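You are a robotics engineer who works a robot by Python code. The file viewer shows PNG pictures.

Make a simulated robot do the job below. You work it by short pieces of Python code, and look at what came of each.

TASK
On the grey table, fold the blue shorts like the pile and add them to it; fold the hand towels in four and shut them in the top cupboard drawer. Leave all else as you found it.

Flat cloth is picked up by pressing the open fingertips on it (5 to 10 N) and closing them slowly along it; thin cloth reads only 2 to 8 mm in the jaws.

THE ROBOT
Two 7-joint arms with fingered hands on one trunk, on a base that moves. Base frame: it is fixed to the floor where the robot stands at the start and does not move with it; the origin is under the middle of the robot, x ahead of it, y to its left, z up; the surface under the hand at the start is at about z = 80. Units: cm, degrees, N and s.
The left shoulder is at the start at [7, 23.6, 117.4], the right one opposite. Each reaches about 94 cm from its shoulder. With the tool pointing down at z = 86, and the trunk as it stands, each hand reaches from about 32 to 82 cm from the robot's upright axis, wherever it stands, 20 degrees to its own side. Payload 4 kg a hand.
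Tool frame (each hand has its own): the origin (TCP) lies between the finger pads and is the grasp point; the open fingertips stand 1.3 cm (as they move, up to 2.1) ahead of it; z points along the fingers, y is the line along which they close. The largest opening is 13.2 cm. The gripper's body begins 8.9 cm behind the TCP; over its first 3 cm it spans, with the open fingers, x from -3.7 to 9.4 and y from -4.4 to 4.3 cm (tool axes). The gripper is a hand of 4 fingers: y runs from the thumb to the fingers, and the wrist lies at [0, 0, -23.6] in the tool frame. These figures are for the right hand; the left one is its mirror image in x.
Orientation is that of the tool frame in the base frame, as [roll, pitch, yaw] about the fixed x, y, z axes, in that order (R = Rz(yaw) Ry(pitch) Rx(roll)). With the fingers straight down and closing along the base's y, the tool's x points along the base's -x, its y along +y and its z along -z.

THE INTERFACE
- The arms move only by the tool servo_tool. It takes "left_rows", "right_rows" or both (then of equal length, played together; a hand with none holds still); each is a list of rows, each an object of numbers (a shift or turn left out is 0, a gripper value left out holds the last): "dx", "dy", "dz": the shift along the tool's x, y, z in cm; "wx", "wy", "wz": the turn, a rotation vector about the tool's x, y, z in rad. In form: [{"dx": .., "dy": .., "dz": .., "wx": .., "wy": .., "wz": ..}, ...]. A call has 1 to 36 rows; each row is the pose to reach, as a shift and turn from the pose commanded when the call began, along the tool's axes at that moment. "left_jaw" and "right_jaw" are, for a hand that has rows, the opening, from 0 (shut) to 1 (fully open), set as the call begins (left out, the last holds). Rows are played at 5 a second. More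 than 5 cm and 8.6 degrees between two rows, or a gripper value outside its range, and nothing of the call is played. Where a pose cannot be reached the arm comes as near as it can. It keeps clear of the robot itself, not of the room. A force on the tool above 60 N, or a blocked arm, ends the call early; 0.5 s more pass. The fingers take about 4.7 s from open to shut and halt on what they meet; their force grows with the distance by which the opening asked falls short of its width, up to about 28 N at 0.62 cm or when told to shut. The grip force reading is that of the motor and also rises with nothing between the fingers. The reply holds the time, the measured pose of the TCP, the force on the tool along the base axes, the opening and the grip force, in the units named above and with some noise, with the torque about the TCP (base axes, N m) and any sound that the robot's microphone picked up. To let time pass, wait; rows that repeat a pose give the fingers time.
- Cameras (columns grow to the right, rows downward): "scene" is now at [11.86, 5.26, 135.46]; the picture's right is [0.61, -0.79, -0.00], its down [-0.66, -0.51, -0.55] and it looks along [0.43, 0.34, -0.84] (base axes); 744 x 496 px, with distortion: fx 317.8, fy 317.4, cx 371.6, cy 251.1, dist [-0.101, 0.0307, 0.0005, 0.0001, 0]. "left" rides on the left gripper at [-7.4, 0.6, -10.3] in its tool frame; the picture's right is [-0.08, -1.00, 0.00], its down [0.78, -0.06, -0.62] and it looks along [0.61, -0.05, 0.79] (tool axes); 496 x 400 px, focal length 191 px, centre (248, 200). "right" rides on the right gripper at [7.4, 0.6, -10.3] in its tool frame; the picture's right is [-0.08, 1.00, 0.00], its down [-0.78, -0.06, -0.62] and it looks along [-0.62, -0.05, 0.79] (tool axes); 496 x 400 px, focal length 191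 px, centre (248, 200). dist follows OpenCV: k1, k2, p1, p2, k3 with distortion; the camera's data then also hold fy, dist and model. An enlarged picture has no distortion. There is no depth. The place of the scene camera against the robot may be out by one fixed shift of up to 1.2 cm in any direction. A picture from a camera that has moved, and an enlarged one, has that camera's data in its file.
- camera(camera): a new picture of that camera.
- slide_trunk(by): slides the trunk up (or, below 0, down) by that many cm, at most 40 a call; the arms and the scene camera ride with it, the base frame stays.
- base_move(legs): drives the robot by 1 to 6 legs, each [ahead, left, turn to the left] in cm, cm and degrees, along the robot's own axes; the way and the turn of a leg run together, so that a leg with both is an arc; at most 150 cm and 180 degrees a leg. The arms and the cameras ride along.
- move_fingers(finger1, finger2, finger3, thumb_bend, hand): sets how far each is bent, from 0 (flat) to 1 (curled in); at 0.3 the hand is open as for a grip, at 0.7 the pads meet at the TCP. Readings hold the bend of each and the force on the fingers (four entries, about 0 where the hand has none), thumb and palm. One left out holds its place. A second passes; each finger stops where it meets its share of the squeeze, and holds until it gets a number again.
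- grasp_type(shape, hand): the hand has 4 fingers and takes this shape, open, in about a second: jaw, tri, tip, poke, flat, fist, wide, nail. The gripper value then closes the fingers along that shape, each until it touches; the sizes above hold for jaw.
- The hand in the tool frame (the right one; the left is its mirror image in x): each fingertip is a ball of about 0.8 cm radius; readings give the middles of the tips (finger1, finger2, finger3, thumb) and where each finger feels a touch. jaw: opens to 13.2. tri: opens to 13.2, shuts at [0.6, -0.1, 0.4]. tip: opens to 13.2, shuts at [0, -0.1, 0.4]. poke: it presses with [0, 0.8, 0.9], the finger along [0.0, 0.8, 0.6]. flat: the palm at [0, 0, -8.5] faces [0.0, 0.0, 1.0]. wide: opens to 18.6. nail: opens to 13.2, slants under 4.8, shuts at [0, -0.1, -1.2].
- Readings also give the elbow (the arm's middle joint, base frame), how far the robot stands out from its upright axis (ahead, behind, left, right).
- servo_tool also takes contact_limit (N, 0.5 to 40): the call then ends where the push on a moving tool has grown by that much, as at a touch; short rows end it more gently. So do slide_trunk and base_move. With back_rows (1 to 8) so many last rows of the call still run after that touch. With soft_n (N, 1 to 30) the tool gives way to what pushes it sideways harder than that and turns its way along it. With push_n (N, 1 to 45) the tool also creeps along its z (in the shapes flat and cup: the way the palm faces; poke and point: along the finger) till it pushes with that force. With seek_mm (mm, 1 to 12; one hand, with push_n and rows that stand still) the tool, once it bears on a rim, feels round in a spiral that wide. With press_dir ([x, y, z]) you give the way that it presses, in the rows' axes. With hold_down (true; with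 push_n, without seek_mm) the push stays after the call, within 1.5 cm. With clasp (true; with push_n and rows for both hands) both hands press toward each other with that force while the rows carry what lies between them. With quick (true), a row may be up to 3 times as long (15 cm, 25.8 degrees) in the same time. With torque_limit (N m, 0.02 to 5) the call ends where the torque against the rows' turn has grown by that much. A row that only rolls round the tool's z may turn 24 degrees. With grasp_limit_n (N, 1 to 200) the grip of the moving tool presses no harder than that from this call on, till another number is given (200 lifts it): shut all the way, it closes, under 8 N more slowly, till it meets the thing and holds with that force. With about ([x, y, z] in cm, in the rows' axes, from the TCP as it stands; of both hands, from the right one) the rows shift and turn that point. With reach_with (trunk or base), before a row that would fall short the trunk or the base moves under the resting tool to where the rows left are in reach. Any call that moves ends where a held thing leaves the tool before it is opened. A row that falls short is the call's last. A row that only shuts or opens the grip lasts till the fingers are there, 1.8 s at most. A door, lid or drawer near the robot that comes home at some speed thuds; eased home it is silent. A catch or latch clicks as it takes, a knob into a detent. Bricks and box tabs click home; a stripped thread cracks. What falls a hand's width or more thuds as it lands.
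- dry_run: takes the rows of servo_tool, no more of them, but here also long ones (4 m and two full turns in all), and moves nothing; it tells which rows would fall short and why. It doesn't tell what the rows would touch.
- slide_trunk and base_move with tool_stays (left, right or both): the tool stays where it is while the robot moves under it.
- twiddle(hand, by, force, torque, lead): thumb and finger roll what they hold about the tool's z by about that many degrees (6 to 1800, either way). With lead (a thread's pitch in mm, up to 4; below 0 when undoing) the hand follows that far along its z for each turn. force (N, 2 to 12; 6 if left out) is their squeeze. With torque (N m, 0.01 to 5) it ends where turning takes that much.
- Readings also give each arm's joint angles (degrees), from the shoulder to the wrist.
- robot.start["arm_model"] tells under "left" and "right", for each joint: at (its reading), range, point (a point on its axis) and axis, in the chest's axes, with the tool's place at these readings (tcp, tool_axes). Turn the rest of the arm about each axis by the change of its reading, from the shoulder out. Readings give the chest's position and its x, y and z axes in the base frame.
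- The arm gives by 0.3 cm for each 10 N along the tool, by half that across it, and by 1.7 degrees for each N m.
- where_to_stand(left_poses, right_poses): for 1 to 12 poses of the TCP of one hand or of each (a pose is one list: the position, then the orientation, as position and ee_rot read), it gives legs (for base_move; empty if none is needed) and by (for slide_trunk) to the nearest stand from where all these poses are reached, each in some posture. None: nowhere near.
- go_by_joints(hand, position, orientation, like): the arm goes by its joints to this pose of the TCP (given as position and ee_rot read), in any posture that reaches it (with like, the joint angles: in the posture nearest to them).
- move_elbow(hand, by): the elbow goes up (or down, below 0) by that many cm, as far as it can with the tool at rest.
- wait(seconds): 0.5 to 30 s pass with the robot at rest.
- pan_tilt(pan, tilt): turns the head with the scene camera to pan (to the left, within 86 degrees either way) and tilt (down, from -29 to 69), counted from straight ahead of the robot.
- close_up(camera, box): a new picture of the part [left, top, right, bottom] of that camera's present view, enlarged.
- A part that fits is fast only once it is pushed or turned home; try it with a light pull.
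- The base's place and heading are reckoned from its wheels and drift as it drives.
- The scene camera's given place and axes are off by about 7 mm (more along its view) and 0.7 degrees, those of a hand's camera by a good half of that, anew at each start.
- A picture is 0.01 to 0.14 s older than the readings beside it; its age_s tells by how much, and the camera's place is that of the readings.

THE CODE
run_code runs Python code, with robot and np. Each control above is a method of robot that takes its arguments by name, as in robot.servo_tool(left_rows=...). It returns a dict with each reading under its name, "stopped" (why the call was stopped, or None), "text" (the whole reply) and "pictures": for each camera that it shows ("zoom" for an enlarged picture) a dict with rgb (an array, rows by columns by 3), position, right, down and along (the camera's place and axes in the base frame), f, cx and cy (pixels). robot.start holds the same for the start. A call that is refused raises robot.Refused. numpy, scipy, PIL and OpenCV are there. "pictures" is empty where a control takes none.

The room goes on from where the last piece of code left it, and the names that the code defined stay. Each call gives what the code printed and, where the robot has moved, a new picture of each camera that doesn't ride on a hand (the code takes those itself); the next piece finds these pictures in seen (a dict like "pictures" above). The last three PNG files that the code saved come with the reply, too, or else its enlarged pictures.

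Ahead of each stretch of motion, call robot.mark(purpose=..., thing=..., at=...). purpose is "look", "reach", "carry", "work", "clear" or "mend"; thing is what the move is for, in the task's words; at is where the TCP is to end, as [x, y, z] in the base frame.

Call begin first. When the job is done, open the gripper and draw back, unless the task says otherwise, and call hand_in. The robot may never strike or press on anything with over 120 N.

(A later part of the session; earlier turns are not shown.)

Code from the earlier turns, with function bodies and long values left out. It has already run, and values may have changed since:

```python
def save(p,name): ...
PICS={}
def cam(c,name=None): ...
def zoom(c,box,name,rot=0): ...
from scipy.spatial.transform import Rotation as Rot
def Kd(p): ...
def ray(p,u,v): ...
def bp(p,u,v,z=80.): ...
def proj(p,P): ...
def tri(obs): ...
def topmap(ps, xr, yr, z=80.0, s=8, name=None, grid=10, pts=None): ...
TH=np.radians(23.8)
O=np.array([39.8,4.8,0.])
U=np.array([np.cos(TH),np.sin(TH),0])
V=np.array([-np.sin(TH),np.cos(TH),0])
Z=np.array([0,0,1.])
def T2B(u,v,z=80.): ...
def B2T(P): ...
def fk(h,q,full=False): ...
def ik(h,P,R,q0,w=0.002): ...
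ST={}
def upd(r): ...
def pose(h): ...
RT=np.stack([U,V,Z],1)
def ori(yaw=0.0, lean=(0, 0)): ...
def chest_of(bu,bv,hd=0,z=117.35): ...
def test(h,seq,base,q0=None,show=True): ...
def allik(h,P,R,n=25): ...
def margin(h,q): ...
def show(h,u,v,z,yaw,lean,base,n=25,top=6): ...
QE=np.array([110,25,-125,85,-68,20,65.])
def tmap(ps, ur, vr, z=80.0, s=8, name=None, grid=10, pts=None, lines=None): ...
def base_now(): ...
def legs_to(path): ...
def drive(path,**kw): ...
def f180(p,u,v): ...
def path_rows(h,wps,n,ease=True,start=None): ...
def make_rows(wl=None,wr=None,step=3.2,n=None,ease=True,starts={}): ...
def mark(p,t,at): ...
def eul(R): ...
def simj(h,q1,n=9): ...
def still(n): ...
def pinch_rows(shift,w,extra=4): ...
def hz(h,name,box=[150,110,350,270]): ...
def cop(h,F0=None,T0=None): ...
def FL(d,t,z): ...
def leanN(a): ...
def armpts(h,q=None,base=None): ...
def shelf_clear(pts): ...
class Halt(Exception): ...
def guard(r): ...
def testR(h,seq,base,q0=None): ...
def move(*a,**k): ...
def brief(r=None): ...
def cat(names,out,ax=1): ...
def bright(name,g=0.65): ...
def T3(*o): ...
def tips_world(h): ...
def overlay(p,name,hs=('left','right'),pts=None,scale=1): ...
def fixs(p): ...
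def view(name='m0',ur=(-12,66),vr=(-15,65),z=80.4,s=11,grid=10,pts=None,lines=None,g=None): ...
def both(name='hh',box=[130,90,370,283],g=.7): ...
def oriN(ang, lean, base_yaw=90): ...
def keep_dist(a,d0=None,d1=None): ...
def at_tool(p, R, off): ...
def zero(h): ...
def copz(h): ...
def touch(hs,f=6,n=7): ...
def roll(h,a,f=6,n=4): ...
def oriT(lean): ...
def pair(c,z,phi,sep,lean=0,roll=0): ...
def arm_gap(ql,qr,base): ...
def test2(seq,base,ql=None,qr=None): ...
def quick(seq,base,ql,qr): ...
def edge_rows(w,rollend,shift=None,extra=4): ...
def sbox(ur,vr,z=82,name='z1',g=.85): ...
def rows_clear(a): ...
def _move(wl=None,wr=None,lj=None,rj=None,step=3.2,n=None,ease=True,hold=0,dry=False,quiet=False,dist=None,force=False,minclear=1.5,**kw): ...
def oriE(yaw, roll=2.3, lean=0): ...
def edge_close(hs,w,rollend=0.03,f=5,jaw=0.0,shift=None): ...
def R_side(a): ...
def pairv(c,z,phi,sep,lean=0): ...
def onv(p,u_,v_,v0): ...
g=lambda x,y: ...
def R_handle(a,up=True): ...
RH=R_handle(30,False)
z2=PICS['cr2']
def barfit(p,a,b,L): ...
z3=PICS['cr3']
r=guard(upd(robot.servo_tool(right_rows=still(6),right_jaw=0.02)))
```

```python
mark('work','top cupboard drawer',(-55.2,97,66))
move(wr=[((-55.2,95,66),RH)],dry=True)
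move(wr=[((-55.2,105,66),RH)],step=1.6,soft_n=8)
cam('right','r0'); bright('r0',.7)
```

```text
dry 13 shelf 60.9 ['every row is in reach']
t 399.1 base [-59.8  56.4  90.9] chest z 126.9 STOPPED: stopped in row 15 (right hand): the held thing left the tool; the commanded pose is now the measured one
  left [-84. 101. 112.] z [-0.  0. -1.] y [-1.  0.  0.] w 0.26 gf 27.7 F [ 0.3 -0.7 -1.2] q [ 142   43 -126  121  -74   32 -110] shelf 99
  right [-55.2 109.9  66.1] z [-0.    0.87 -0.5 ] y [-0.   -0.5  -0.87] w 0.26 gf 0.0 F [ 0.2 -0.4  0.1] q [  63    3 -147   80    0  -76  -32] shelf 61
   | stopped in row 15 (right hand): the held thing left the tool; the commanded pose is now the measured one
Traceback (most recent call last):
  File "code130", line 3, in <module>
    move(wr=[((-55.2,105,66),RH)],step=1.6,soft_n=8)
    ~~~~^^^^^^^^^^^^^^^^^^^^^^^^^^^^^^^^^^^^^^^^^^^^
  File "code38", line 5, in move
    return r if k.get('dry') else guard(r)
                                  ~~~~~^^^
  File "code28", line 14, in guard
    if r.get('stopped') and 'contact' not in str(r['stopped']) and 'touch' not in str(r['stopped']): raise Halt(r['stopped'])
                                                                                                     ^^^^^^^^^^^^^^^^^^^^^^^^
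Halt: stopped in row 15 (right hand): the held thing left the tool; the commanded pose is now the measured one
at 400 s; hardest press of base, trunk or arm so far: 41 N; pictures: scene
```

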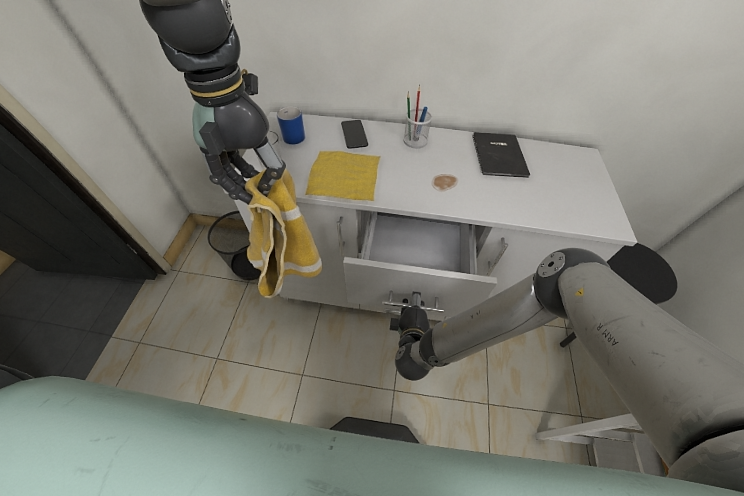

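```python
print({k:v for k,v in ST.items() if k not in robot.start})
z4=zoom('right',[110,0,390,280],'cr4'); bright('cr4',.7)
q=fixs(zoom('scene',[330,195,520,335],'cz2')); PICS['cz2']=q; bright('cz2',.6)
```

```text
{"left joints allow a turn about the tool's z of": [60.0, -280.0], "right joints allow a turn about the tool's z of": [350.0, -130.0], 'left hand out of reach, approached as far as the arm can': 'row 7 (row 7: joint 3 at its end (1 is at the shoulder); short by 1.1 cm and 0.0 degrees)', 'left_mean force': [0.54, -0.34, -1.3], 'right_mean force': [-1.03, 2.05, 0.13], 'the right forearm leant on something, up to 38 N': '', 'hardest press of base, trunk or arm so far': '41 N', 'the right forearm leant on something, up to 44 N': '', 'stops so far': 1, 'stopped in leg 1': 'the robot was blocked (no touch is felt but through what it carries); the commanded pose is now the measured one', 'right hand out of reach, approached as far as the arm can': 'row 12 (row 12: joint 4 at its end (1 is at the shoulder); short by 1.1 cm and 2.0 degrees)', 'right_touch': [[2.32, 0.58, 0.1], [0.09, 0.61, 0.04], [-2.29, 0.63, 0.1], [-0.01, -0.38, -0.12]], 'left_touch': [None, [0.04, 0.49, 1.56], None, None], 'cut short': 'leg 1', 'stopped in row 15 (right hand)': 'the held thing left the tool; the commanded pose is now the measured one'}
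at 400 s; hardest press of base, trunk or arm so far: 41 N; pictures: cr4.png, cz2.png
```

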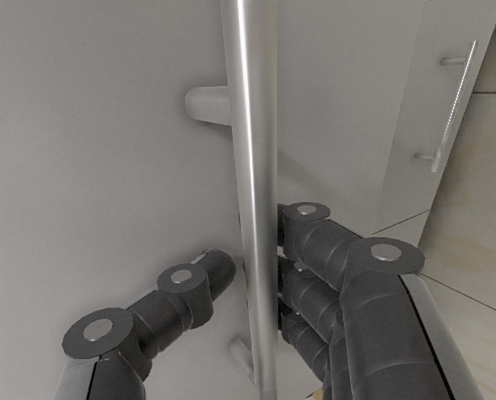

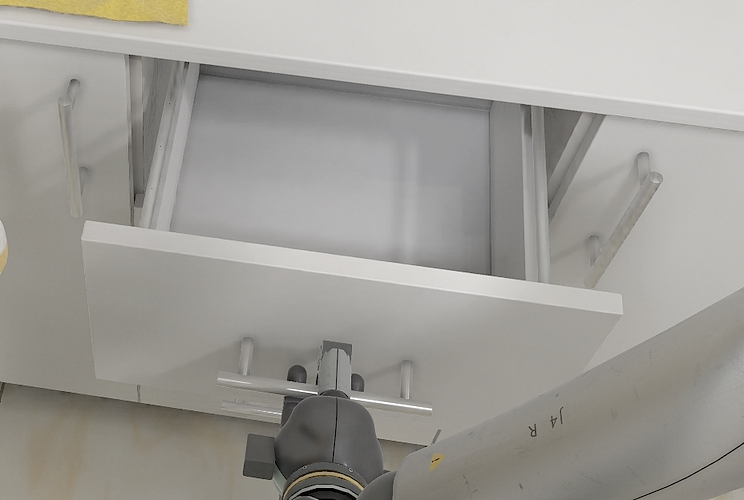

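```python
r=move(wr=[((-55.2,95,66.2),RH)],step=1.6,contact_limit=9)
z4=zoom('right',[110,0,390,280],'cr4'); bright('cr4',.7)
q=fixs(zoom('scene',[320,195,520,345],'cz2')); PICS['cz2']=q; bright('cz2',.6)
```

```text
t 411.0 base [-59.8  56.5  90.9] chest z 126.9 STOPPED: stopped in row 10 (right hand): the force on the tool changed by as much as was asked; the commanded pose now lies on the row's line, as far along as the tool got
  left [-84. 101. 112.] z [-0.  0. -1.] y [-1.  0.  0.] w 0.26 gf 27.7 F [ 0.1 -0.6 -1.4] q [ 142   42 -126  121  -74   32 -110] shelf 99
  right [-55.1  97.8  65.9] z [ 0.    0.87 -0.5 ] y [ 0.   -0.5  -0.87] w 0.26 gf 0.1 F [ 0.4  1.2 -4.7] q [   4   17  -86   81   71  -30 -150] shelf 61
   | right_touch: [[2.27, 1.36, -0.78], [0.01, 1.33, -0.76], [-2.3, 1.31, -0.86], -]
   | stopped in row 10 (right hand): the force on the tool changed by as much as was asked; the commanded pose now lies on the row's line, as far along as the tool got
Traceback (most recent call last):
  File "code132", line 1, in <module>
    r=move(wr=[((-55.2,95,66.2),RH)],step=1.6,contact_limit=9)
  File "code38", line 5, in move
    return r if k.get('dry') else guard(r)
                                  ~~~~~^^^
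  File "code28", line 14, in guard
    if r.get('stopped') and 'contact' not in str(r['stopped']) and 'touch' not in str(r['stopped']): raise Halt(r['stopped'])
                                                                                                     ^^^^^^^^^^^^^^^^^^^^^^^^
Halt: stopped in row 10 (right hand): the force on the tool changed by as much as was asked; the commanded pose now lies on the row's line, as far along as the tool got
at 411 s; hardest press of base, trunk or arm so far: 41 N; pictures: scene
```

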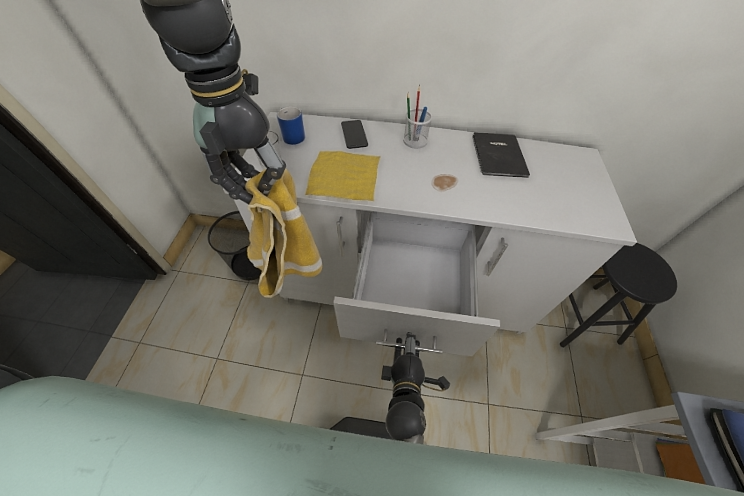

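```python
def guard(r):
    t=r['text']; s=str(r.get('stopped'))
    if r.get('stopped') and 'changed by as much as was asked' not in s: raise Halt(r['stopped'])
    if 'leant' in t or 'blocked' in t: raise Halt([l for l in t.split('\n') if 'leant' in l or 'blocked' in l])
    return r
z4=zoom('right',[110,0,390,280],'cr4'); bright('cr4',.7)
q=fixs(zoom('scene',[315,200,520,365],'cz2')); PICS['cz2']=q; bright('cz2',.6)
```

```text
at 412 s; hardest press of base, trunk or arm so far: 41 N; pictures: cr4.png, cz2.png
```

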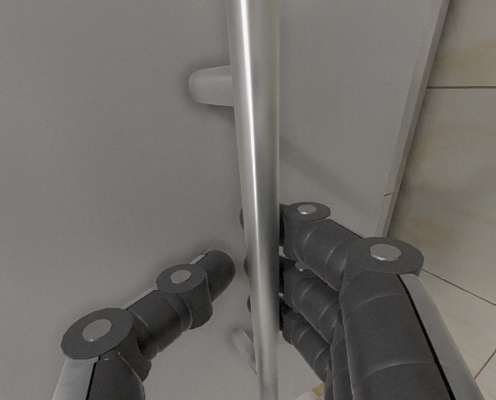

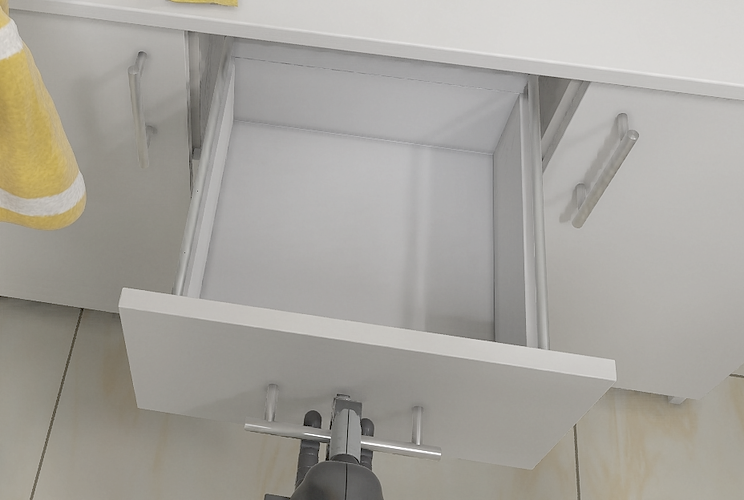

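```python
q=PICS['cz2']
print('bar',onv(q,246,427,96.3),onv(q,441,454,96.3))
for n,a in [('top L',(119,308)),('top R',(616,381)),('bot L',(138,407)),('bot R',(532,469))]: print(n,onv(q,*a,99.5))
for vb in (128,131,134,137):
    print(vb,'back top',onv(q,234,58,vb),onv(q,520,93,vb),'back bottom',onv(q,235,121,vb),onv(q,494,152,vb))
for zt in (70,73,76): print(zt,'side tops',[B2T(bp(q,*a,zt)).round(1) for a in[(200,297),(526,346),(234,58),(520,93)]])
print('counter edge',[B2T(bp(q,*a,80)).round(1) for a in[(100,10),(700,84)]])
```

```text
bar [-62.2  96.3  67.6] [-46.1  96.3  68.3]
top L [-72.7  99.5  80.5]
top R [-35.8  99.5  80.3]
bot L [-72.8  99.5  59.1]
bot R [-35.9  99.5  58.6]
128 back top [-68.1 128.   77.5] [-41.2 128.   77.5] back bottom [-67.9 128.   67.6] [-41.3 128.   67.9]
131 back top [-68.5 131.   74. ] [-40.2 131.   74. ] back bottom [-68.3 131.   63.6] [-40.4 131.   63.9]
134 back top [-68.9 134.   70.5] [-39.3 134.   70.5] back bottom [-68.7 134.   59.6] [-39.4 134.   59.9]
137 back top [-69.3 137.   67. ] [-38.3 137.   67. ] back bottom [-69.1 137.   55.5] [-38.4 137.   55.9]
70 side tops [array([-67.8, 106.4,  70. ]), array([-39.3, 106.2,  70. ]), array([-69. , 134.4,  70. ]), array([-39.1, 134.4,  70. ])]
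73 side tops [array([-67.5, 105. ,  73. ]), array([-40.2, 104.8,  73. ]), array([-68.6, 131.9,  73. ]), array([-40. , 131.9,  73. ])]
76 side tops [array([-67.2, 103.5,  76. ]), array([-41. , 103.3,  76. ]), array([-68.3, 129.3,  76. ]), array([-40.8, 129.3,  76. ])]
counter edge [array([-81.3, 129.8,  80. ]), array([-25.8, 129.5,  80. ])]
at 412 s; hardest press of base, trunk or arm so far: 41 N; pictures: none, as the robot has not moved
```

```python
b4=base_now()+(ST['chest position'][2],)
wr=[((-54.6,93.3,68.3),R_handle(33,False)),((-50,90,80),R_handle(55,False)),((-44,97,98),ori(170))]
testR('right',wr,b4)
move(wr=wr,dry=True)
wr2=[((-54.6,93.3,68.3),R_handle(33,False)),((-47,91,82),ori(150,(-15,30))),((-42,98,99),ori(140))]
move(wr=wr2,dry=True)
zoom('scene',[200,150,350,310],'z0'); bright('z0',.6)
zoom('left',[150,40,350,280],'z1'); bright('z1',.6)
```

```text
right [-54.6  93.3  68.3] [   1.   20.  -88.   92.   77.  -32. -158.] err 0.0 0.0 elbow [-27.  65.  93.] shelf 60
  right [-50  90  80] [  14.   39.  -93.  130.   81.  -68. -169.] err 2.3 5.8 elbow [-17.  71.  99.] shelf 52
  right [-44  97  98] [ -11.    3.  -12.  141.    0. -112. -157.] err 7.7 18.0 elbow [-35.  60.  92.] shelf 61
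dry 14 shelf 48.6 ['right hand would fall short: row 5, 6, 7, 8, 9, 10, 11, 12, 13, 14 (row 5: joint 5, 7 at its end (1 is at the shoulder); short by 2.2 cm and 3.0 degrees; another posture of the arm reaches the last pose; with reach_with the robot looks for a place from which the rows are in reach)']
dry 18 shelf 38.5 ['right hand would fall short: row 12 (row 12: joint 4 at its end (1 is at the shoulder); short by 1.9 cm and 5.0 degrees; another posture of the arm reaches the last pose; with reach_with the robot looks for a place from which the rows are in reach)']
at 412 s; hardest press of base, trunk or arm so far: 41 N; pictures: scene, z0.png, z1.png
```

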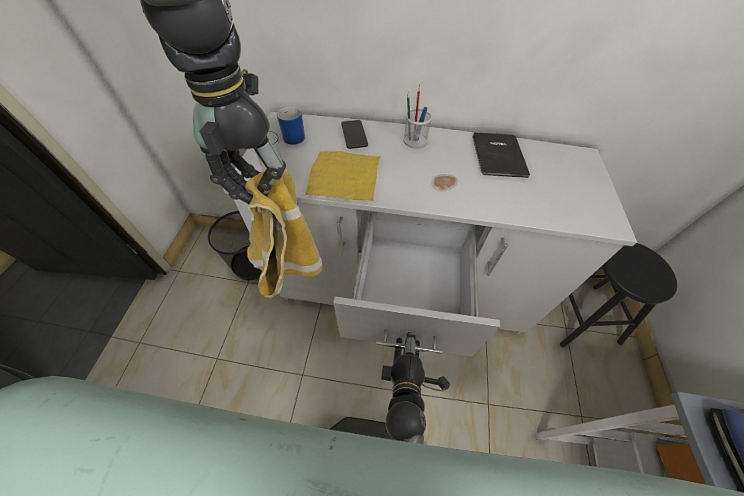

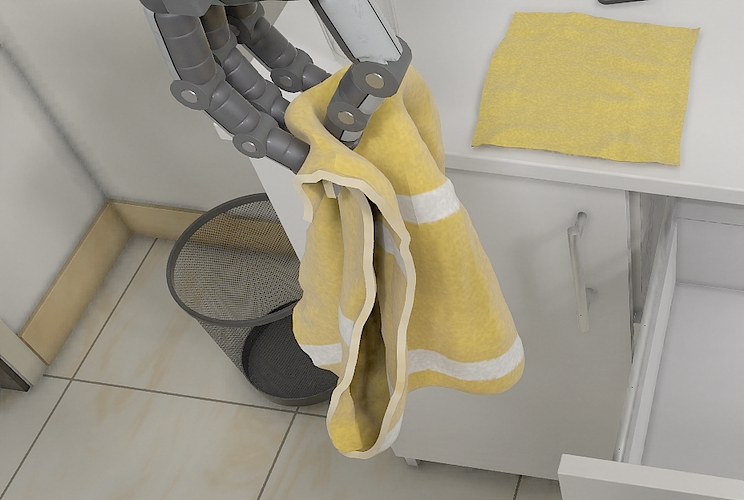

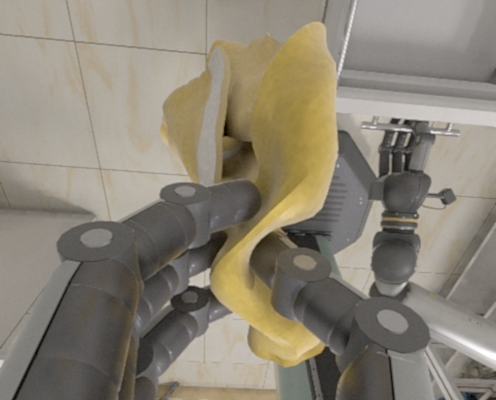

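```python
for wr in [
 [((-54.6,93.3,68.3),R_handle(33,False)),((-53,93,79),ori(165,(-8,45))),((-51,103,89),ori(145,(-12,25))),((-46,108,99),ori(130))],
 [((-54.6,93.3,68.3),R_handle(33,False)),((-55,93,79),ori(160,(-15,45))),((-55,103,89),ori(140,(-20,25))),((-48,108,99),ori(130))],
 [((-54.6,93.3,68.3),R_handle(33,False)),((-54,94,80),ori(175,(-3,55))),((-52,106,90),ori(160,(-8,30))),((-46,110,99),ori(140))]]:
    move(wr=wr,dry=True)
```

```text
dry 19 shelf 56.8 ['right hand would fall short: row 10, 15, 16, 17, 18, 19 (row 10: joint 5, 7 at its end (1 is at the shoulder); short by 2.0 cm and 4.0 degrees; another posture of the arm reaches the last pose; with reach_with the robot looks for a place from which the rows are in reach)']
dry 21 shelf 54.6 ['right hand would fall short: row 17, 18, 19, 20, 21 (row 17: joint 6 at its end (1 is at the shoulder); short by 1.1 cm and 3.0 degrees; another posture of the arm reaches the last pose; with reach_with the robot looks for a place from which the rows are in reach)']
dry 19 shelf 56.4 ['right hand would fall short: row 6, 7, 8, 9, 10, 11, 12, 13, 14, 15, 16, 17, 18, 19 (row 6: joint 5, 7 at its end (1 is at the shoulder); short by 2.0 cm and 1.0 degrees; another posture of the arm reaches the last pose; with reach_with the robot looks for a place from which the rows are in reach)']
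at 412 s; hardest press of base, trunk or arm so far: 41 N; pictures: scene
```

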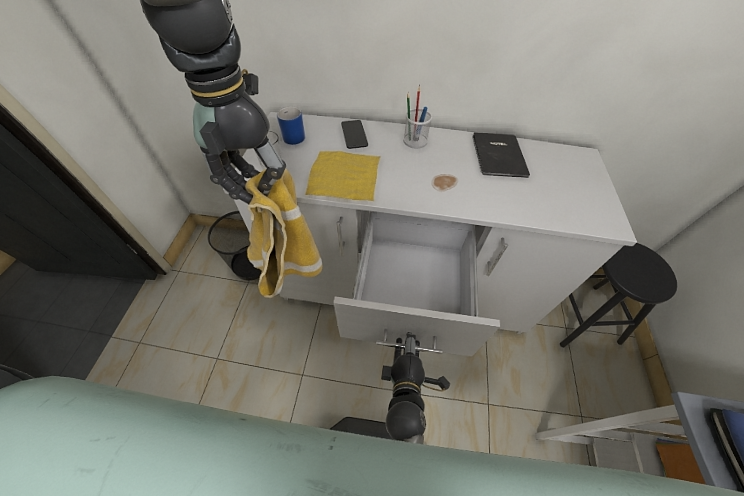

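```python
mark('clear','top cupboard drawer handle',(-54.8,93,68.6))
move(wr=[((-55.1,97.6,66.2),RH)],rj=0.3,n=4,quiet=True)
move(wr=[((-54.8,93,68.9),RH)],n=4)
mark('mend','yellow hand towel',(-27,46,112))
r=drive([(-61,46,85),(-72,22,0)],contact_limit=15); guard(r)
cam('left','l0')
```

```text
t 416.5 base [-59.8  56.5  90.9] chest z 126.8
  left [-84.  100.9 112. ] z [-0.  0. -1.] y [-1.  0.  0.] w 0.26 gf 28.1 F [-0.1 -0.8 -1.2] q [ 142   42 -126  120  -74   32 -110] shelf 99
  right [-54.8  93.2  68.9] z [-0.    0.87 -0.5 ] y [-0.   -0.5  -0.87] w 3.89 gf 0.2 F [-0.3 -0.3  0. ] q [  -4   19  -81   92   74  -25 -161] shelf 60
t 431.4 base [-72.   22.1  -1.2] chest z 126.8
  left [-26.6  44.7 112. ] z [-0. -0. -1.] y [ 0.03  1.   -0.  ] w 0.26 gf 27.7 F [-0.4 -0.2 -1.5] q [ 142   42 -126  120  -74   32 -110] shelf 53
  right [-35.4  15.9  68.9] z [ 0.86 -0.03 -0.5 ] y [-0.5   0.02 -0.87] w 3.89 gf 0.2 F [-0.4  0.1  0.2] q [  -4   19  -81   92   74  -25 -161] shelf 88
   | cut short: leg 2
at 433 s; hardest press of base, trunk or arm so far: 41 N; pictures: scene, l0.png
```

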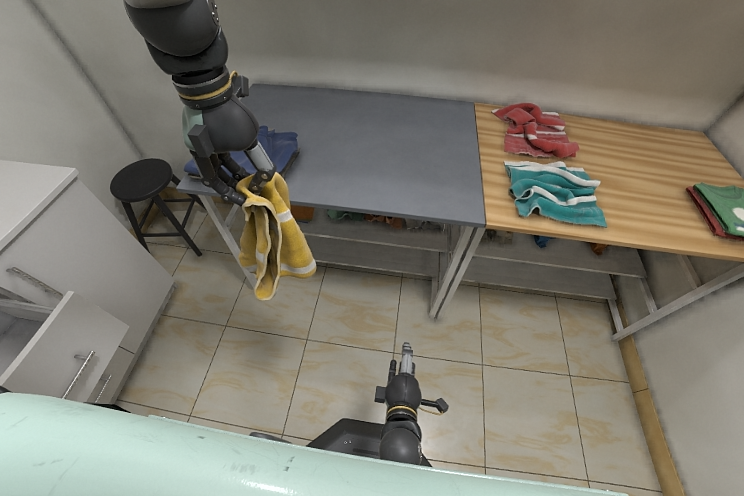

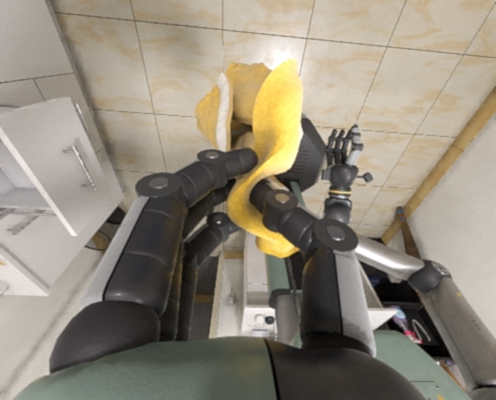

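```python
print(QE)
view('m0',(-10,70),(-50,100),z=80,s=6,grid=10,g=.8)
b4=base_now()+(ST['chest position'][2],)
q1=testR('right',[((-24,2,100),oriE(90))],b4,np.array([116,39,-117,129,-70,10,26.]))
simj('right',q1)
```

```text
[ 110.   25. -125.   85.  -68.   20.   65.]
  right [-24   2 100] [ 120.   37. -121.  116.  -68.   13.  -15.] err 0.0 0.0 elbow [-39. -21. 140.] shelf 52
[-35.  16.  69.] [ 0.87 -0.03 -0.5 ] elbow [-68. -10.  93.] wrist [-56.  16.  81.]
[-26.  26.  77.] [ 0.9   0.34 -0.29] elbow [-59. -12.  94.] wrist [-47.  18.  84.]
[-23.  34.  85.] [ 0.74  0.66 -0.15] elbow [-51. -13.  97.] wrist [-41.  19.  88.]
[-24.  39.  89.] [ 0.48  0.86 -0.15] elbow [-44. -14. 102.] wrist [-36.  19.  93.]
[-27.  39.  91.] [ 0.22  0.93 -0.3 ] elbow [-39. -16. 109.] wrist [-32.  17.  98.]
[-28.  35.  90.] [ 0.04  0.84 -0.53] elbow [-36. -17. 117.] wrist [-29.  15. 103.]
[-27.  26.  91.] [-0.02  0.63 -0.78] elbow [-35. -19. 125.] wrist [-26.  11. 109.]
[-25.  14.  94.] [-0.    0.33 -0.94] elbow [-36. -20. 133.] wrist [-25.   7. 116.]
[-24.   2. 100.] [ 0.04 -0.   -1.  ] elbow [-39. -21. 140.] wrist [-25.   2. 124.]
at 434 s; hardest press of base, trunk or arm so far: 41 N; pictures: m0.png
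```

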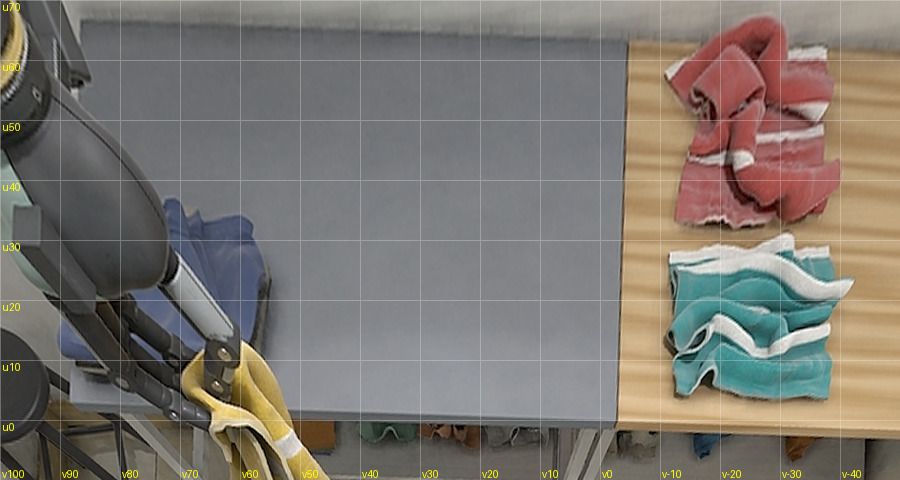

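```python
def rereg(du,dv,dth):
    global O,U,V,TH,RT
    O=O+du*U+dv*V; TH=TH+np.radians(dth); U=np.array([np.cos(TH),np.sin(TH),0]); V=np.array([-np.sin(TH),np.cos(TH),0]); RT=np.c_[U,V,Z]
print(O,U,V,TH,RT)
rereg(0,-2.3,-1.7); brief()
for wr in [[((-24,2,100),oriE(90))],
           [((-20,8,78),ori(90,(45,0))),((-20,2,100),oriE(90))],
           [((-22,12,72),ori(70,(35,-15))),((-20,4,100),oriE(60))],
           [((-25,0,72),ori(60,(25,-30))),((-22,-2,100),oriE(60))],
           [((-30,12,68),ori(60,(20,-10))),((-22,2,100),oriE(70))]]:
    move(wr=wr,dry=True)
b4=base_now()+(ST['chest position'][2],)
q1=testR('right',[((-26,-10,98),oriE(90))],b4,np.array([116,39,-117,129,-70,10,26.]))
simj('right',q1)
```

```text
[39.8  4.8  0. ] [0.91495967 0.4035453  0.        ] [-0.4035453   0.91495967  0.        ] 0.41538836197465046 [[ 0.91495967 -0.4035453   0.        ]
 [ 0.4035453   0.91495967  0.        ]
 [ 0.          0.          1.        ]]
t 431.4 base [-72.7  22.3   0.5] chest z 126.8
  left [-28.   46.2 112. ] z [-0. -0. -1.] y [ 0.  1. -0.] w 0.26 gf 27.7 F [-0.4 -0.3 -1.5] q [ 142   42 -126  120  -74   32 -110] shelf 54
  right [-36.   17.2  68.9] z [ 0.87 -0.   -0.5 ] y [-0.5   0.01 -0.87] w 3.89 gf 0.2 F [-0.4  0.1  0.2] q [  -4   19  -81   92   74  -25 -161] shelf 88
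dry 14 shelf 59.5 ['right hand would fall short: row 4, 5, 6, 7, 8, 10, 11, 12, 13, 14 (row 4: joint 5, 7 at its end (1 is at the shoulder); short by 1.1 cm and 2.0 degrees; another posture of the arm reaches the last pose; with reach_with the robot looks for a place from which the rows are in reach)']
dry 16 shelf 54.2 ['right hand would fall short: row 13, 14, 15, 16 (row 13: joint 6, 7 at its end (1 is at the shoulder); short by 0.6 cm and 1.0 degrees; another posture of the arm reaches the last pose; with reach_with the robot looks for a place from which the rows are in reach)']
dry 17 shelf 54.0 ['right hand would fall short: row 14, 15, 16, 17 (row 14: joint 6 at its end (1 is at the shoulder); short by 2.6 cm and 3.0 degrees; another posture of the arm reaches the last pose; with reach_with the robot looks for a place from which the rows are in reach)']
dry 19 shelf 56.9 ['right hand would fall short: row 7, 8, 9, 10, 11, 12, 13, 14, 15, 16, 17, 18, 19 (row 7: joint 5, 7 at its end (1 is at the shoulder); short by 1.5 cm and 4.0 degrees; another posture of the arm reaches the last pose; with reach_with the robot looks for a place from which the rows are in reach)']
dry 21 shelf 56.8 ['right hand would fall short: row 17, 18, 19, 20, 21 (row 17: joint 6 at its end (1 is at the shoulder); short by 0.7 cm and 0.0 degrees; another posture of the arm reaches the last pose; with reach_with the robot looks for a place from which the rows are in reach)']
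  right [-26 -10  98] [ 122.   58. -128.  118.  -73.    8.  -33.] err 0.0 0.0 elbow [-47. -29. 136.] shelf 54
[-36.  17.  69.] [ 0.87 -0.   -0.5 ] elbow [-67. -10.  93.] wrist [-56.  17.  81.]
[-27.  26.  76.] [ 0.88  0.36 -0.31] elbow [-58. -12.  94.] wrist [-48.  17.  83.]
[-24.  32.  81.] [ 0.72  0.65 -0.23] elbow [-51. -15.  98.] wrist [-41.  16.  87.]
[-24.  33.  84.] [ 0.5   0.81 -0.29] elbow [-44. -18. 104.] wrist [-36.  14.  91.]
[-24.  30.  84.] [ 0.3   0.83 -0.46] elbow [-41. -20. 111.] wrist [-31.  11.  95.]
[-23.  23.  85.] [ 0.18  0.72 -0.68] elbow [-39. -23. 119.] wrist [-28.   6. 101.]
[-23.  13.  87.] [ 0.12  0.5  -0.86] elbow [-40. -25. 126.] wrist [-26.   1. 107.]
[-23.   1.  92.] [ 0.09  0.25 -0.97] elbow [-43. -27. 132.] wrist [-25.  -5. 115.]
[-26. -10.  98.] [ 0.04 -0.   -1.  ] elbow [-47. -29. 136.] wrist [-27. -10. 122.]
at 434 s; hardest press of base, trunk or arm so far: 41 N; pictures: scene
```

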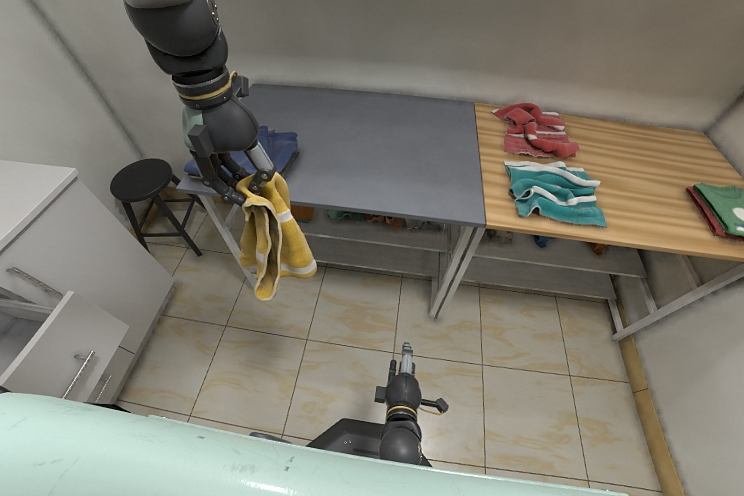

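```python
q1=testR('right',[((-24,-9,98),oriE(90))],b4,np.array([116,39,-117,129,-70,10,26.]))
mark('reach','yellow hand towel',(-24,-9,98))
r=guard(upd(robot.go_by_joints(hand='right',position=[float(x) for x in T2B(-24,-9,98)],orientation=[float(x) for x in Rot.from_matrix(oriE(90)).as_euler('xyz',degrees=True)],like=[float(x) for x in q1]))); brief(r)
p=cam('right','r0'); bright('r0',.7); cam('left','l0')
```

```text
right [-24  -9  98] [ 122.   54. -128.  115.  -71.   10.  -33.] err 0.0 0.0 elbow [-45. -28. 137.] shelf 52
t 439.4 base [-72.7  22.3   0.5] chest z 126.8
  left [-28.   46.2 112. ] z [ 0.  0. -1.] y [0. 1. 0.] w 0.26 gf 28.1 F [-1.1  0.  -1.5] q [ 142   43 -125  121  -74   32 -110] shelf 54
  right [-23.9  -9.   98. ] z [ 0.04 -0.   -1.  ] y [-1.    0.   -0.04] w 3.89 gf 0.1 F [-0.1 -0.5 -0.1] q [ 120   56 -124  115  -74    9  -34] shelf 52
at 440 s; hardest press of base, trunk or arm so far: 41 N; pictures: scene, r0.png, l0.png
```

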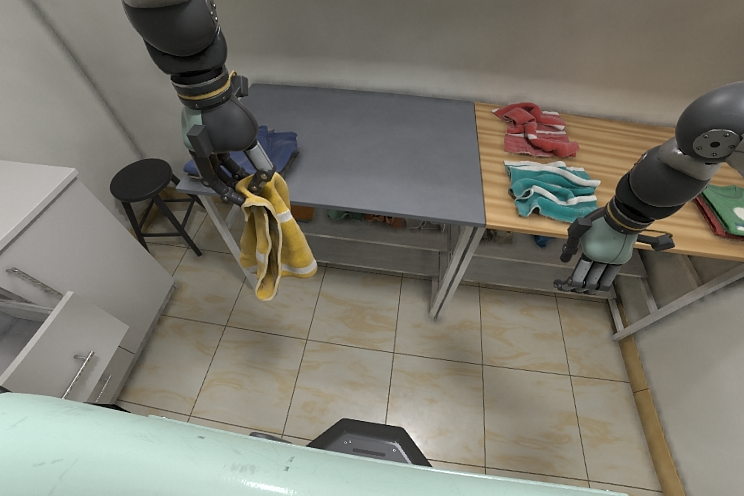

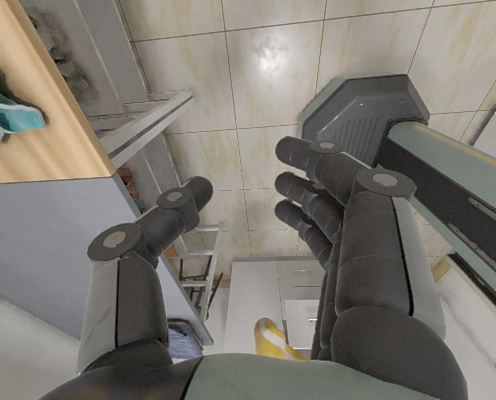

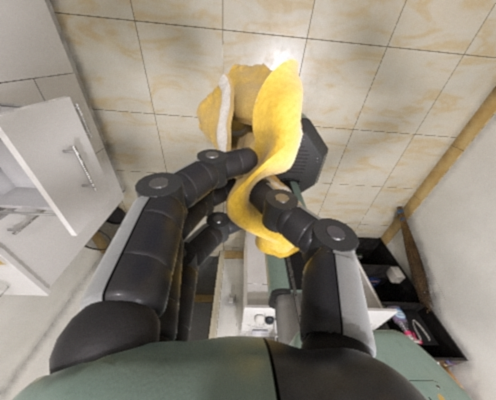

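```python
mark('mend','yellow hand towel',(18,38.5,84.5))
r=drive([(-44,24.5,0)]); guard(r)
wl=[((14,27,110),oriE(0,0)),((20,19.5,104),oriE(0,0)),((19.3,26.5,94.5),oriE(0,0,12)),((18,38.5,84.8),oriE(0,0,28))]
move(wl=wl,dry=True)
```

```text
t 442.4 base [-43.8  24.4  -0.3] chest z 126.8
  left [  1.2  47.8 111.9] z [-0.  0. -1.] y [0.02 1.   0.  ] w 0.26 gf 28.4 F [-0.5 -0.1 -1.8] q [ 142   43 -125  121  -74   32 -110] shelf 25
  right [ 4.4 -7.5 97.9] z [ 0.04 -0.   -1.  ] y [-1.    0.01 -0.04] w 3.89 gf 0.0 F [-0.3 -0.6 -0.2] q [ 120   56 -124  115  -74    9  -34] shelf 24
dry 22 shelf 9.6 ['every row is in reach']
at 444 s; hardest press of base, trunk or arm so far: 41 N; pictures: scene
```

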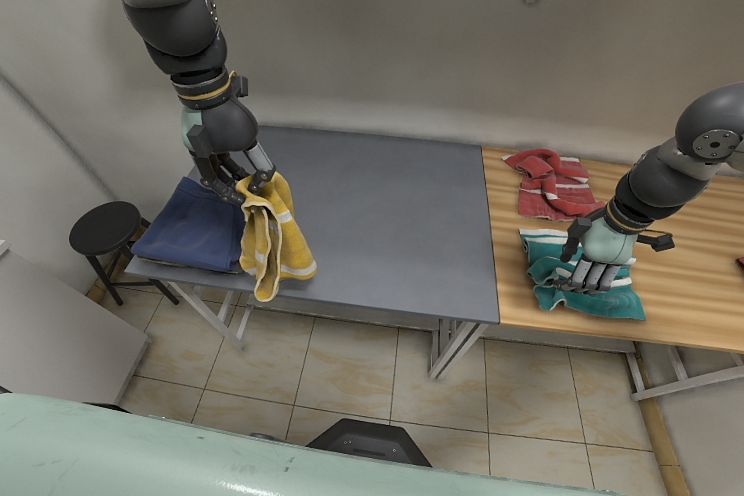

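```python
move(wl=wl,step=2.6)
view('m0',(-5,45),(-5,60),z=81,s=13,grid=5,g=.8); cam('left','l0')
```

```text
t 453.1 base [-43.8  24.4  -0.3] chest z 126.8
  left [18.  38.6 84.8] z [-0.   -0.47 -0.88] y [-0.    0.88 -0.47] w 0.26 gf 27.8 F [ 0.2  0.  -1.2] q [  94   32 -126   77  -35   29 -125] shelf 20
  right [ 4.3 -7.5 98. ] z [ 0.04 -0.   -1.  ] y [-1.    0.01 -0.04] w 3.89 gf 0.0 F [-0.1 -0.6 -0.1] q [ 120   56 -124  115  -74    8  -34] shelf 24
at 453 s; hardest press of base, trunk or arm so far: 41 N; pictures: scene, m0.png, l0.png
```

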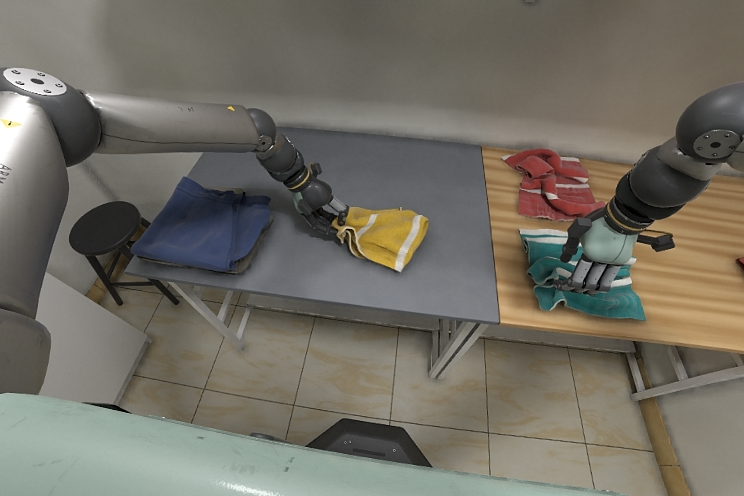

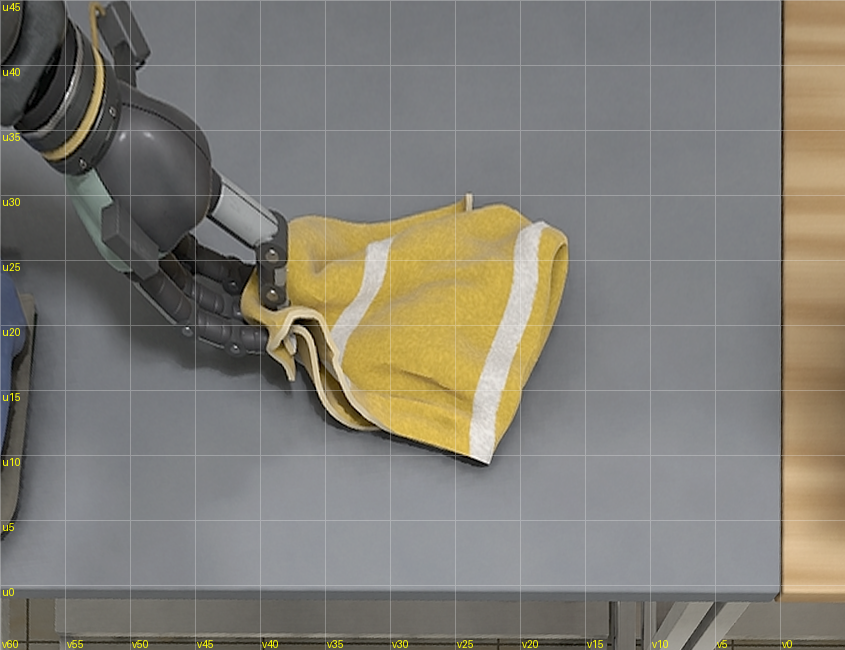

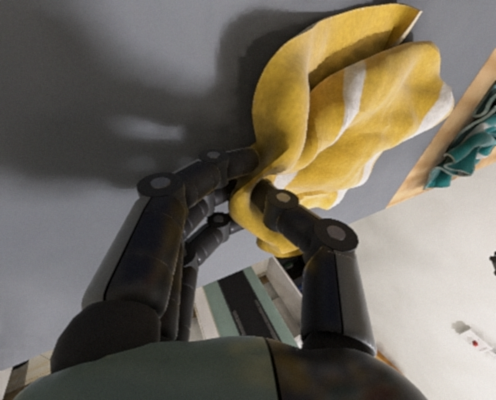

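```python
R=pose('left')[1]
move(wl=[((17.3,42,85.3),R)],n=4,quiet=True)
mark('clear','yellow hand towel',(9,46,95))
move(wl=[((17.3,42.6,85.5),R)],lj=0.3,n=6,quiet=True)
move(wl=[((16,47,89.5),oriE(5,0,24)),((9,46,96),oriE(45,0,5))],step=3)
view('m0',(-5,45),(-5,60),z=81,s=13,grid=5,g=.8); cam('left','l0')
```

```text
t 459.7 base [-43.8  24.4  -0.3] chest z 126.9
  left [ 9.  45.9 96. ] z [ 0.06 -0.06 -1.  ] y [-0.71  0.7  -0.09] w 4.16 gf 0.0 F [-0.3  0.1 -0.8] q [ 111   42 -118  108  -67    9  -70] shelf 20
  right [ 4.3 -7.5 98. ] z [ 0.04 -0.   -1.  ] y [-1.    0.01 -0.04] w 3.89 gf 0.0 F [-0.1 -0.6  0. ] q [ 120   56 -124  115  -74    8  -34] shelf 24
at 460 s; hardest press of base, trunk or arm so far: 41 N; pictures: scene, m0.png, l0.png
```

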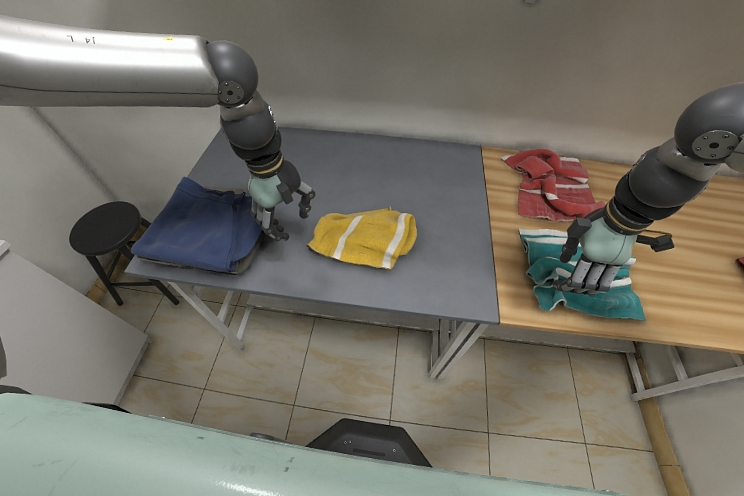

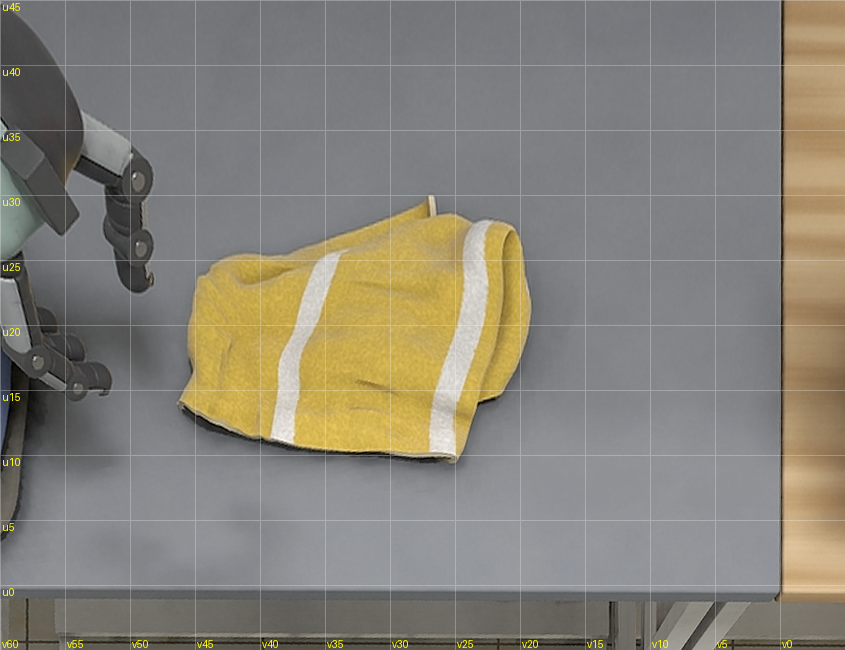

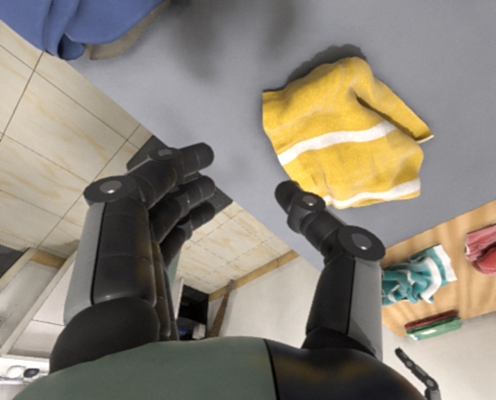

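```python
mark('reach','yellow hand towel',(12.5,35.5,82))
RLy,RRy=oriE(76,2.8),oriE(85,2.8)
move(wl=[((13.2,43.6,88.5),RLy)],wr=[((9,12,94),oriE(88,2.8)),((10.6,27.3,88.5),RRy)],lj=0.32,rj=0.32)
l=cam('left','hl0'); r_=cam('right','hr0'); both('hh',[110,40,390,266])
```

```text
t 463.7 base [-43.8  24.4  -0.3] chest z 126.7
  left [13.2 43.6 88.4] z [ 0.05 -0.01 -1.  ] y [-0.97  0.24 -0.05] w 4.32 gf 0.1 F [-0.3  0.  -0.8] q [ 100   32 -118   93  -65    5  -43] shelf 18
  right [10.6 27.3 88.5] z [ 0.05 -0.01 -1.  ] y [-1.    0.09 -0.05] w 4.06 gf 0.0 F [-0.1 -0.6  0. ] q [  98    1 -115   80  -67    9   -5] shelf 21
at 464 s; hardest press of base, trunk or arm so far: 41 N; pictures: scene, hl0.png, hr0.png, hh.png
```

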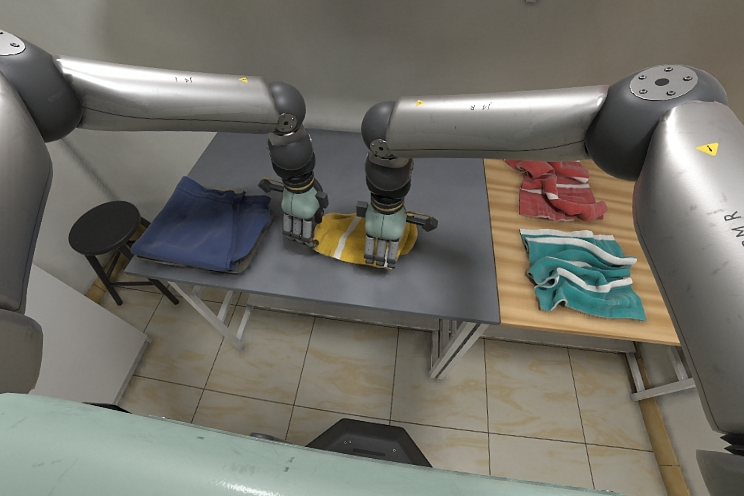

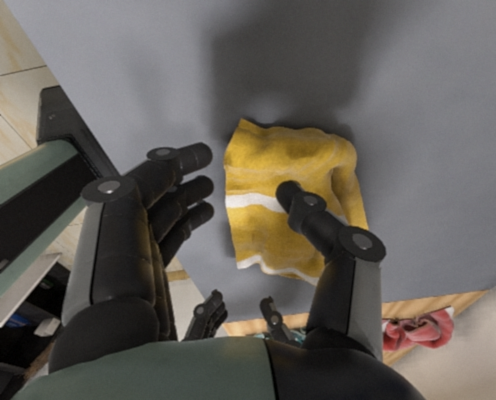

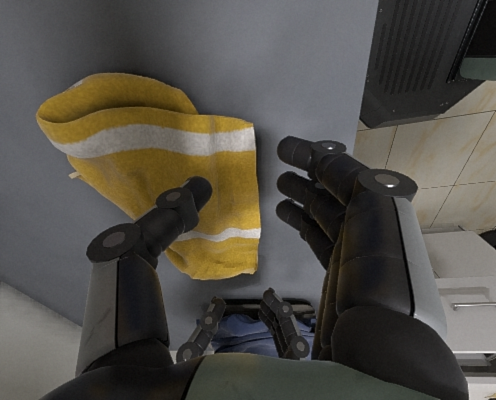

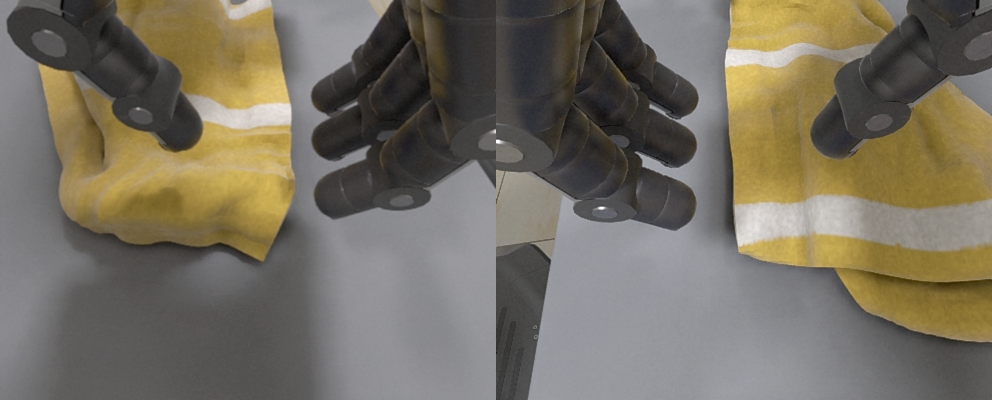

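```python
print(T3((l,243,118),(r_,255,273)),T3((l,226,200),(r_,261,233)),T3((l,238,267),(r_,253,122)))
for a in[(243,118),(226,150),(224,165),(226,200)]: print('L',B2T(bp(l,*a,81.3)).round(1))
for a in[(253,122),(256,150),(258,180),(261,233),(198,114)]: print('R',B2T(bp(r_,*a,81)).round(1))
sbox((7,20),(33,50),81,'z1',.7)
```

```text
(array([13.3, 46.7, 82.5]), array([0.3, 0.3])) (array([10.6, 38.5, 82.1]), array([0.4, 0.4])) (array([ 9.5, 24.9, 81.7]), array([0.6, 0.6]))
L [13.6 46.3 81.3]
L [11.5 43.8 81.3]
L [10.9 42.3 81.3]
L [10.1 37.9 81.3]
R [10.1 25.  81. ]
R [10.2 27.6 81. ]
R [10.4 31.1 81. ]
R [11.2 39.6 81. ]
R [14.8 23.6 81. ]
at 464 s; hardest press of base, trunk or arm so far: 41 N; pictures: z1.png
```

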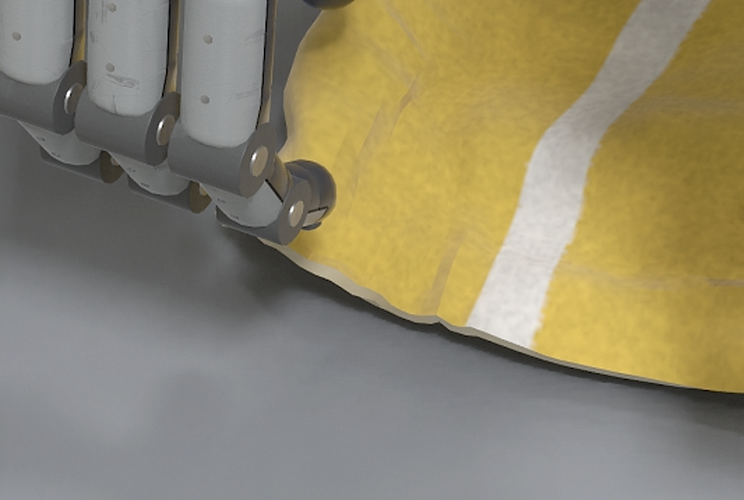

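```python
move(wl=[((12.6,42.2,82.6),RLy)],wr=[((11.3,26.9,82.4),RRy)],step=2.2,quiet=True)
touch(('left','right'),5,7)
both('hh',[110,40,390,266])
```

```text
t 466.9 base [-43.8  24.4  -0.3] chest z 126.7
  left [12.6 42.2 81.9] z [ 0.05 -0.02 -1.  ] y [-0.97  0.24 -0.06] w 4.16 gf 0.0 F [-1.   0.2  4.7] q [  93   28 -120   89  -59    1  -43] shelf 22
  right [11.3 26.9 81.9] z [ 0.06 -0.   -1.  ] y [-0.99  0.09 -0.06] w 4.12 gf 0.1 F [-1.3 -0.3  3.6] q [  92   -1 -120   74  -61    6   -8] shelf 24
left cop (array([ 0. ,  0.2, -5.4]), array([21.,  1.,  1.]), np.float64(0.2), np.float64(-3.9)) [[-2.32, 2.92, 0.52], [-0.01, 2.92, 0.5], [2.3, 2.91, 0.5], [0.0, -3.03, 0.41]]
right cop (array([-0.4,  0.8, -2.7]), array([10., -1., -1.]), np.float64(-0.3), np.float64(-3.9)) [[2.25, 2.88, 0.5], [-0.05, 2.88, 0.49], [-2.33, 2.93, 0.54], [-0.04, -2.97, 0.38]]
at 468 s; hardest press of base, trunk or arm so far: 41 N; pictures: scene, hh.png
```

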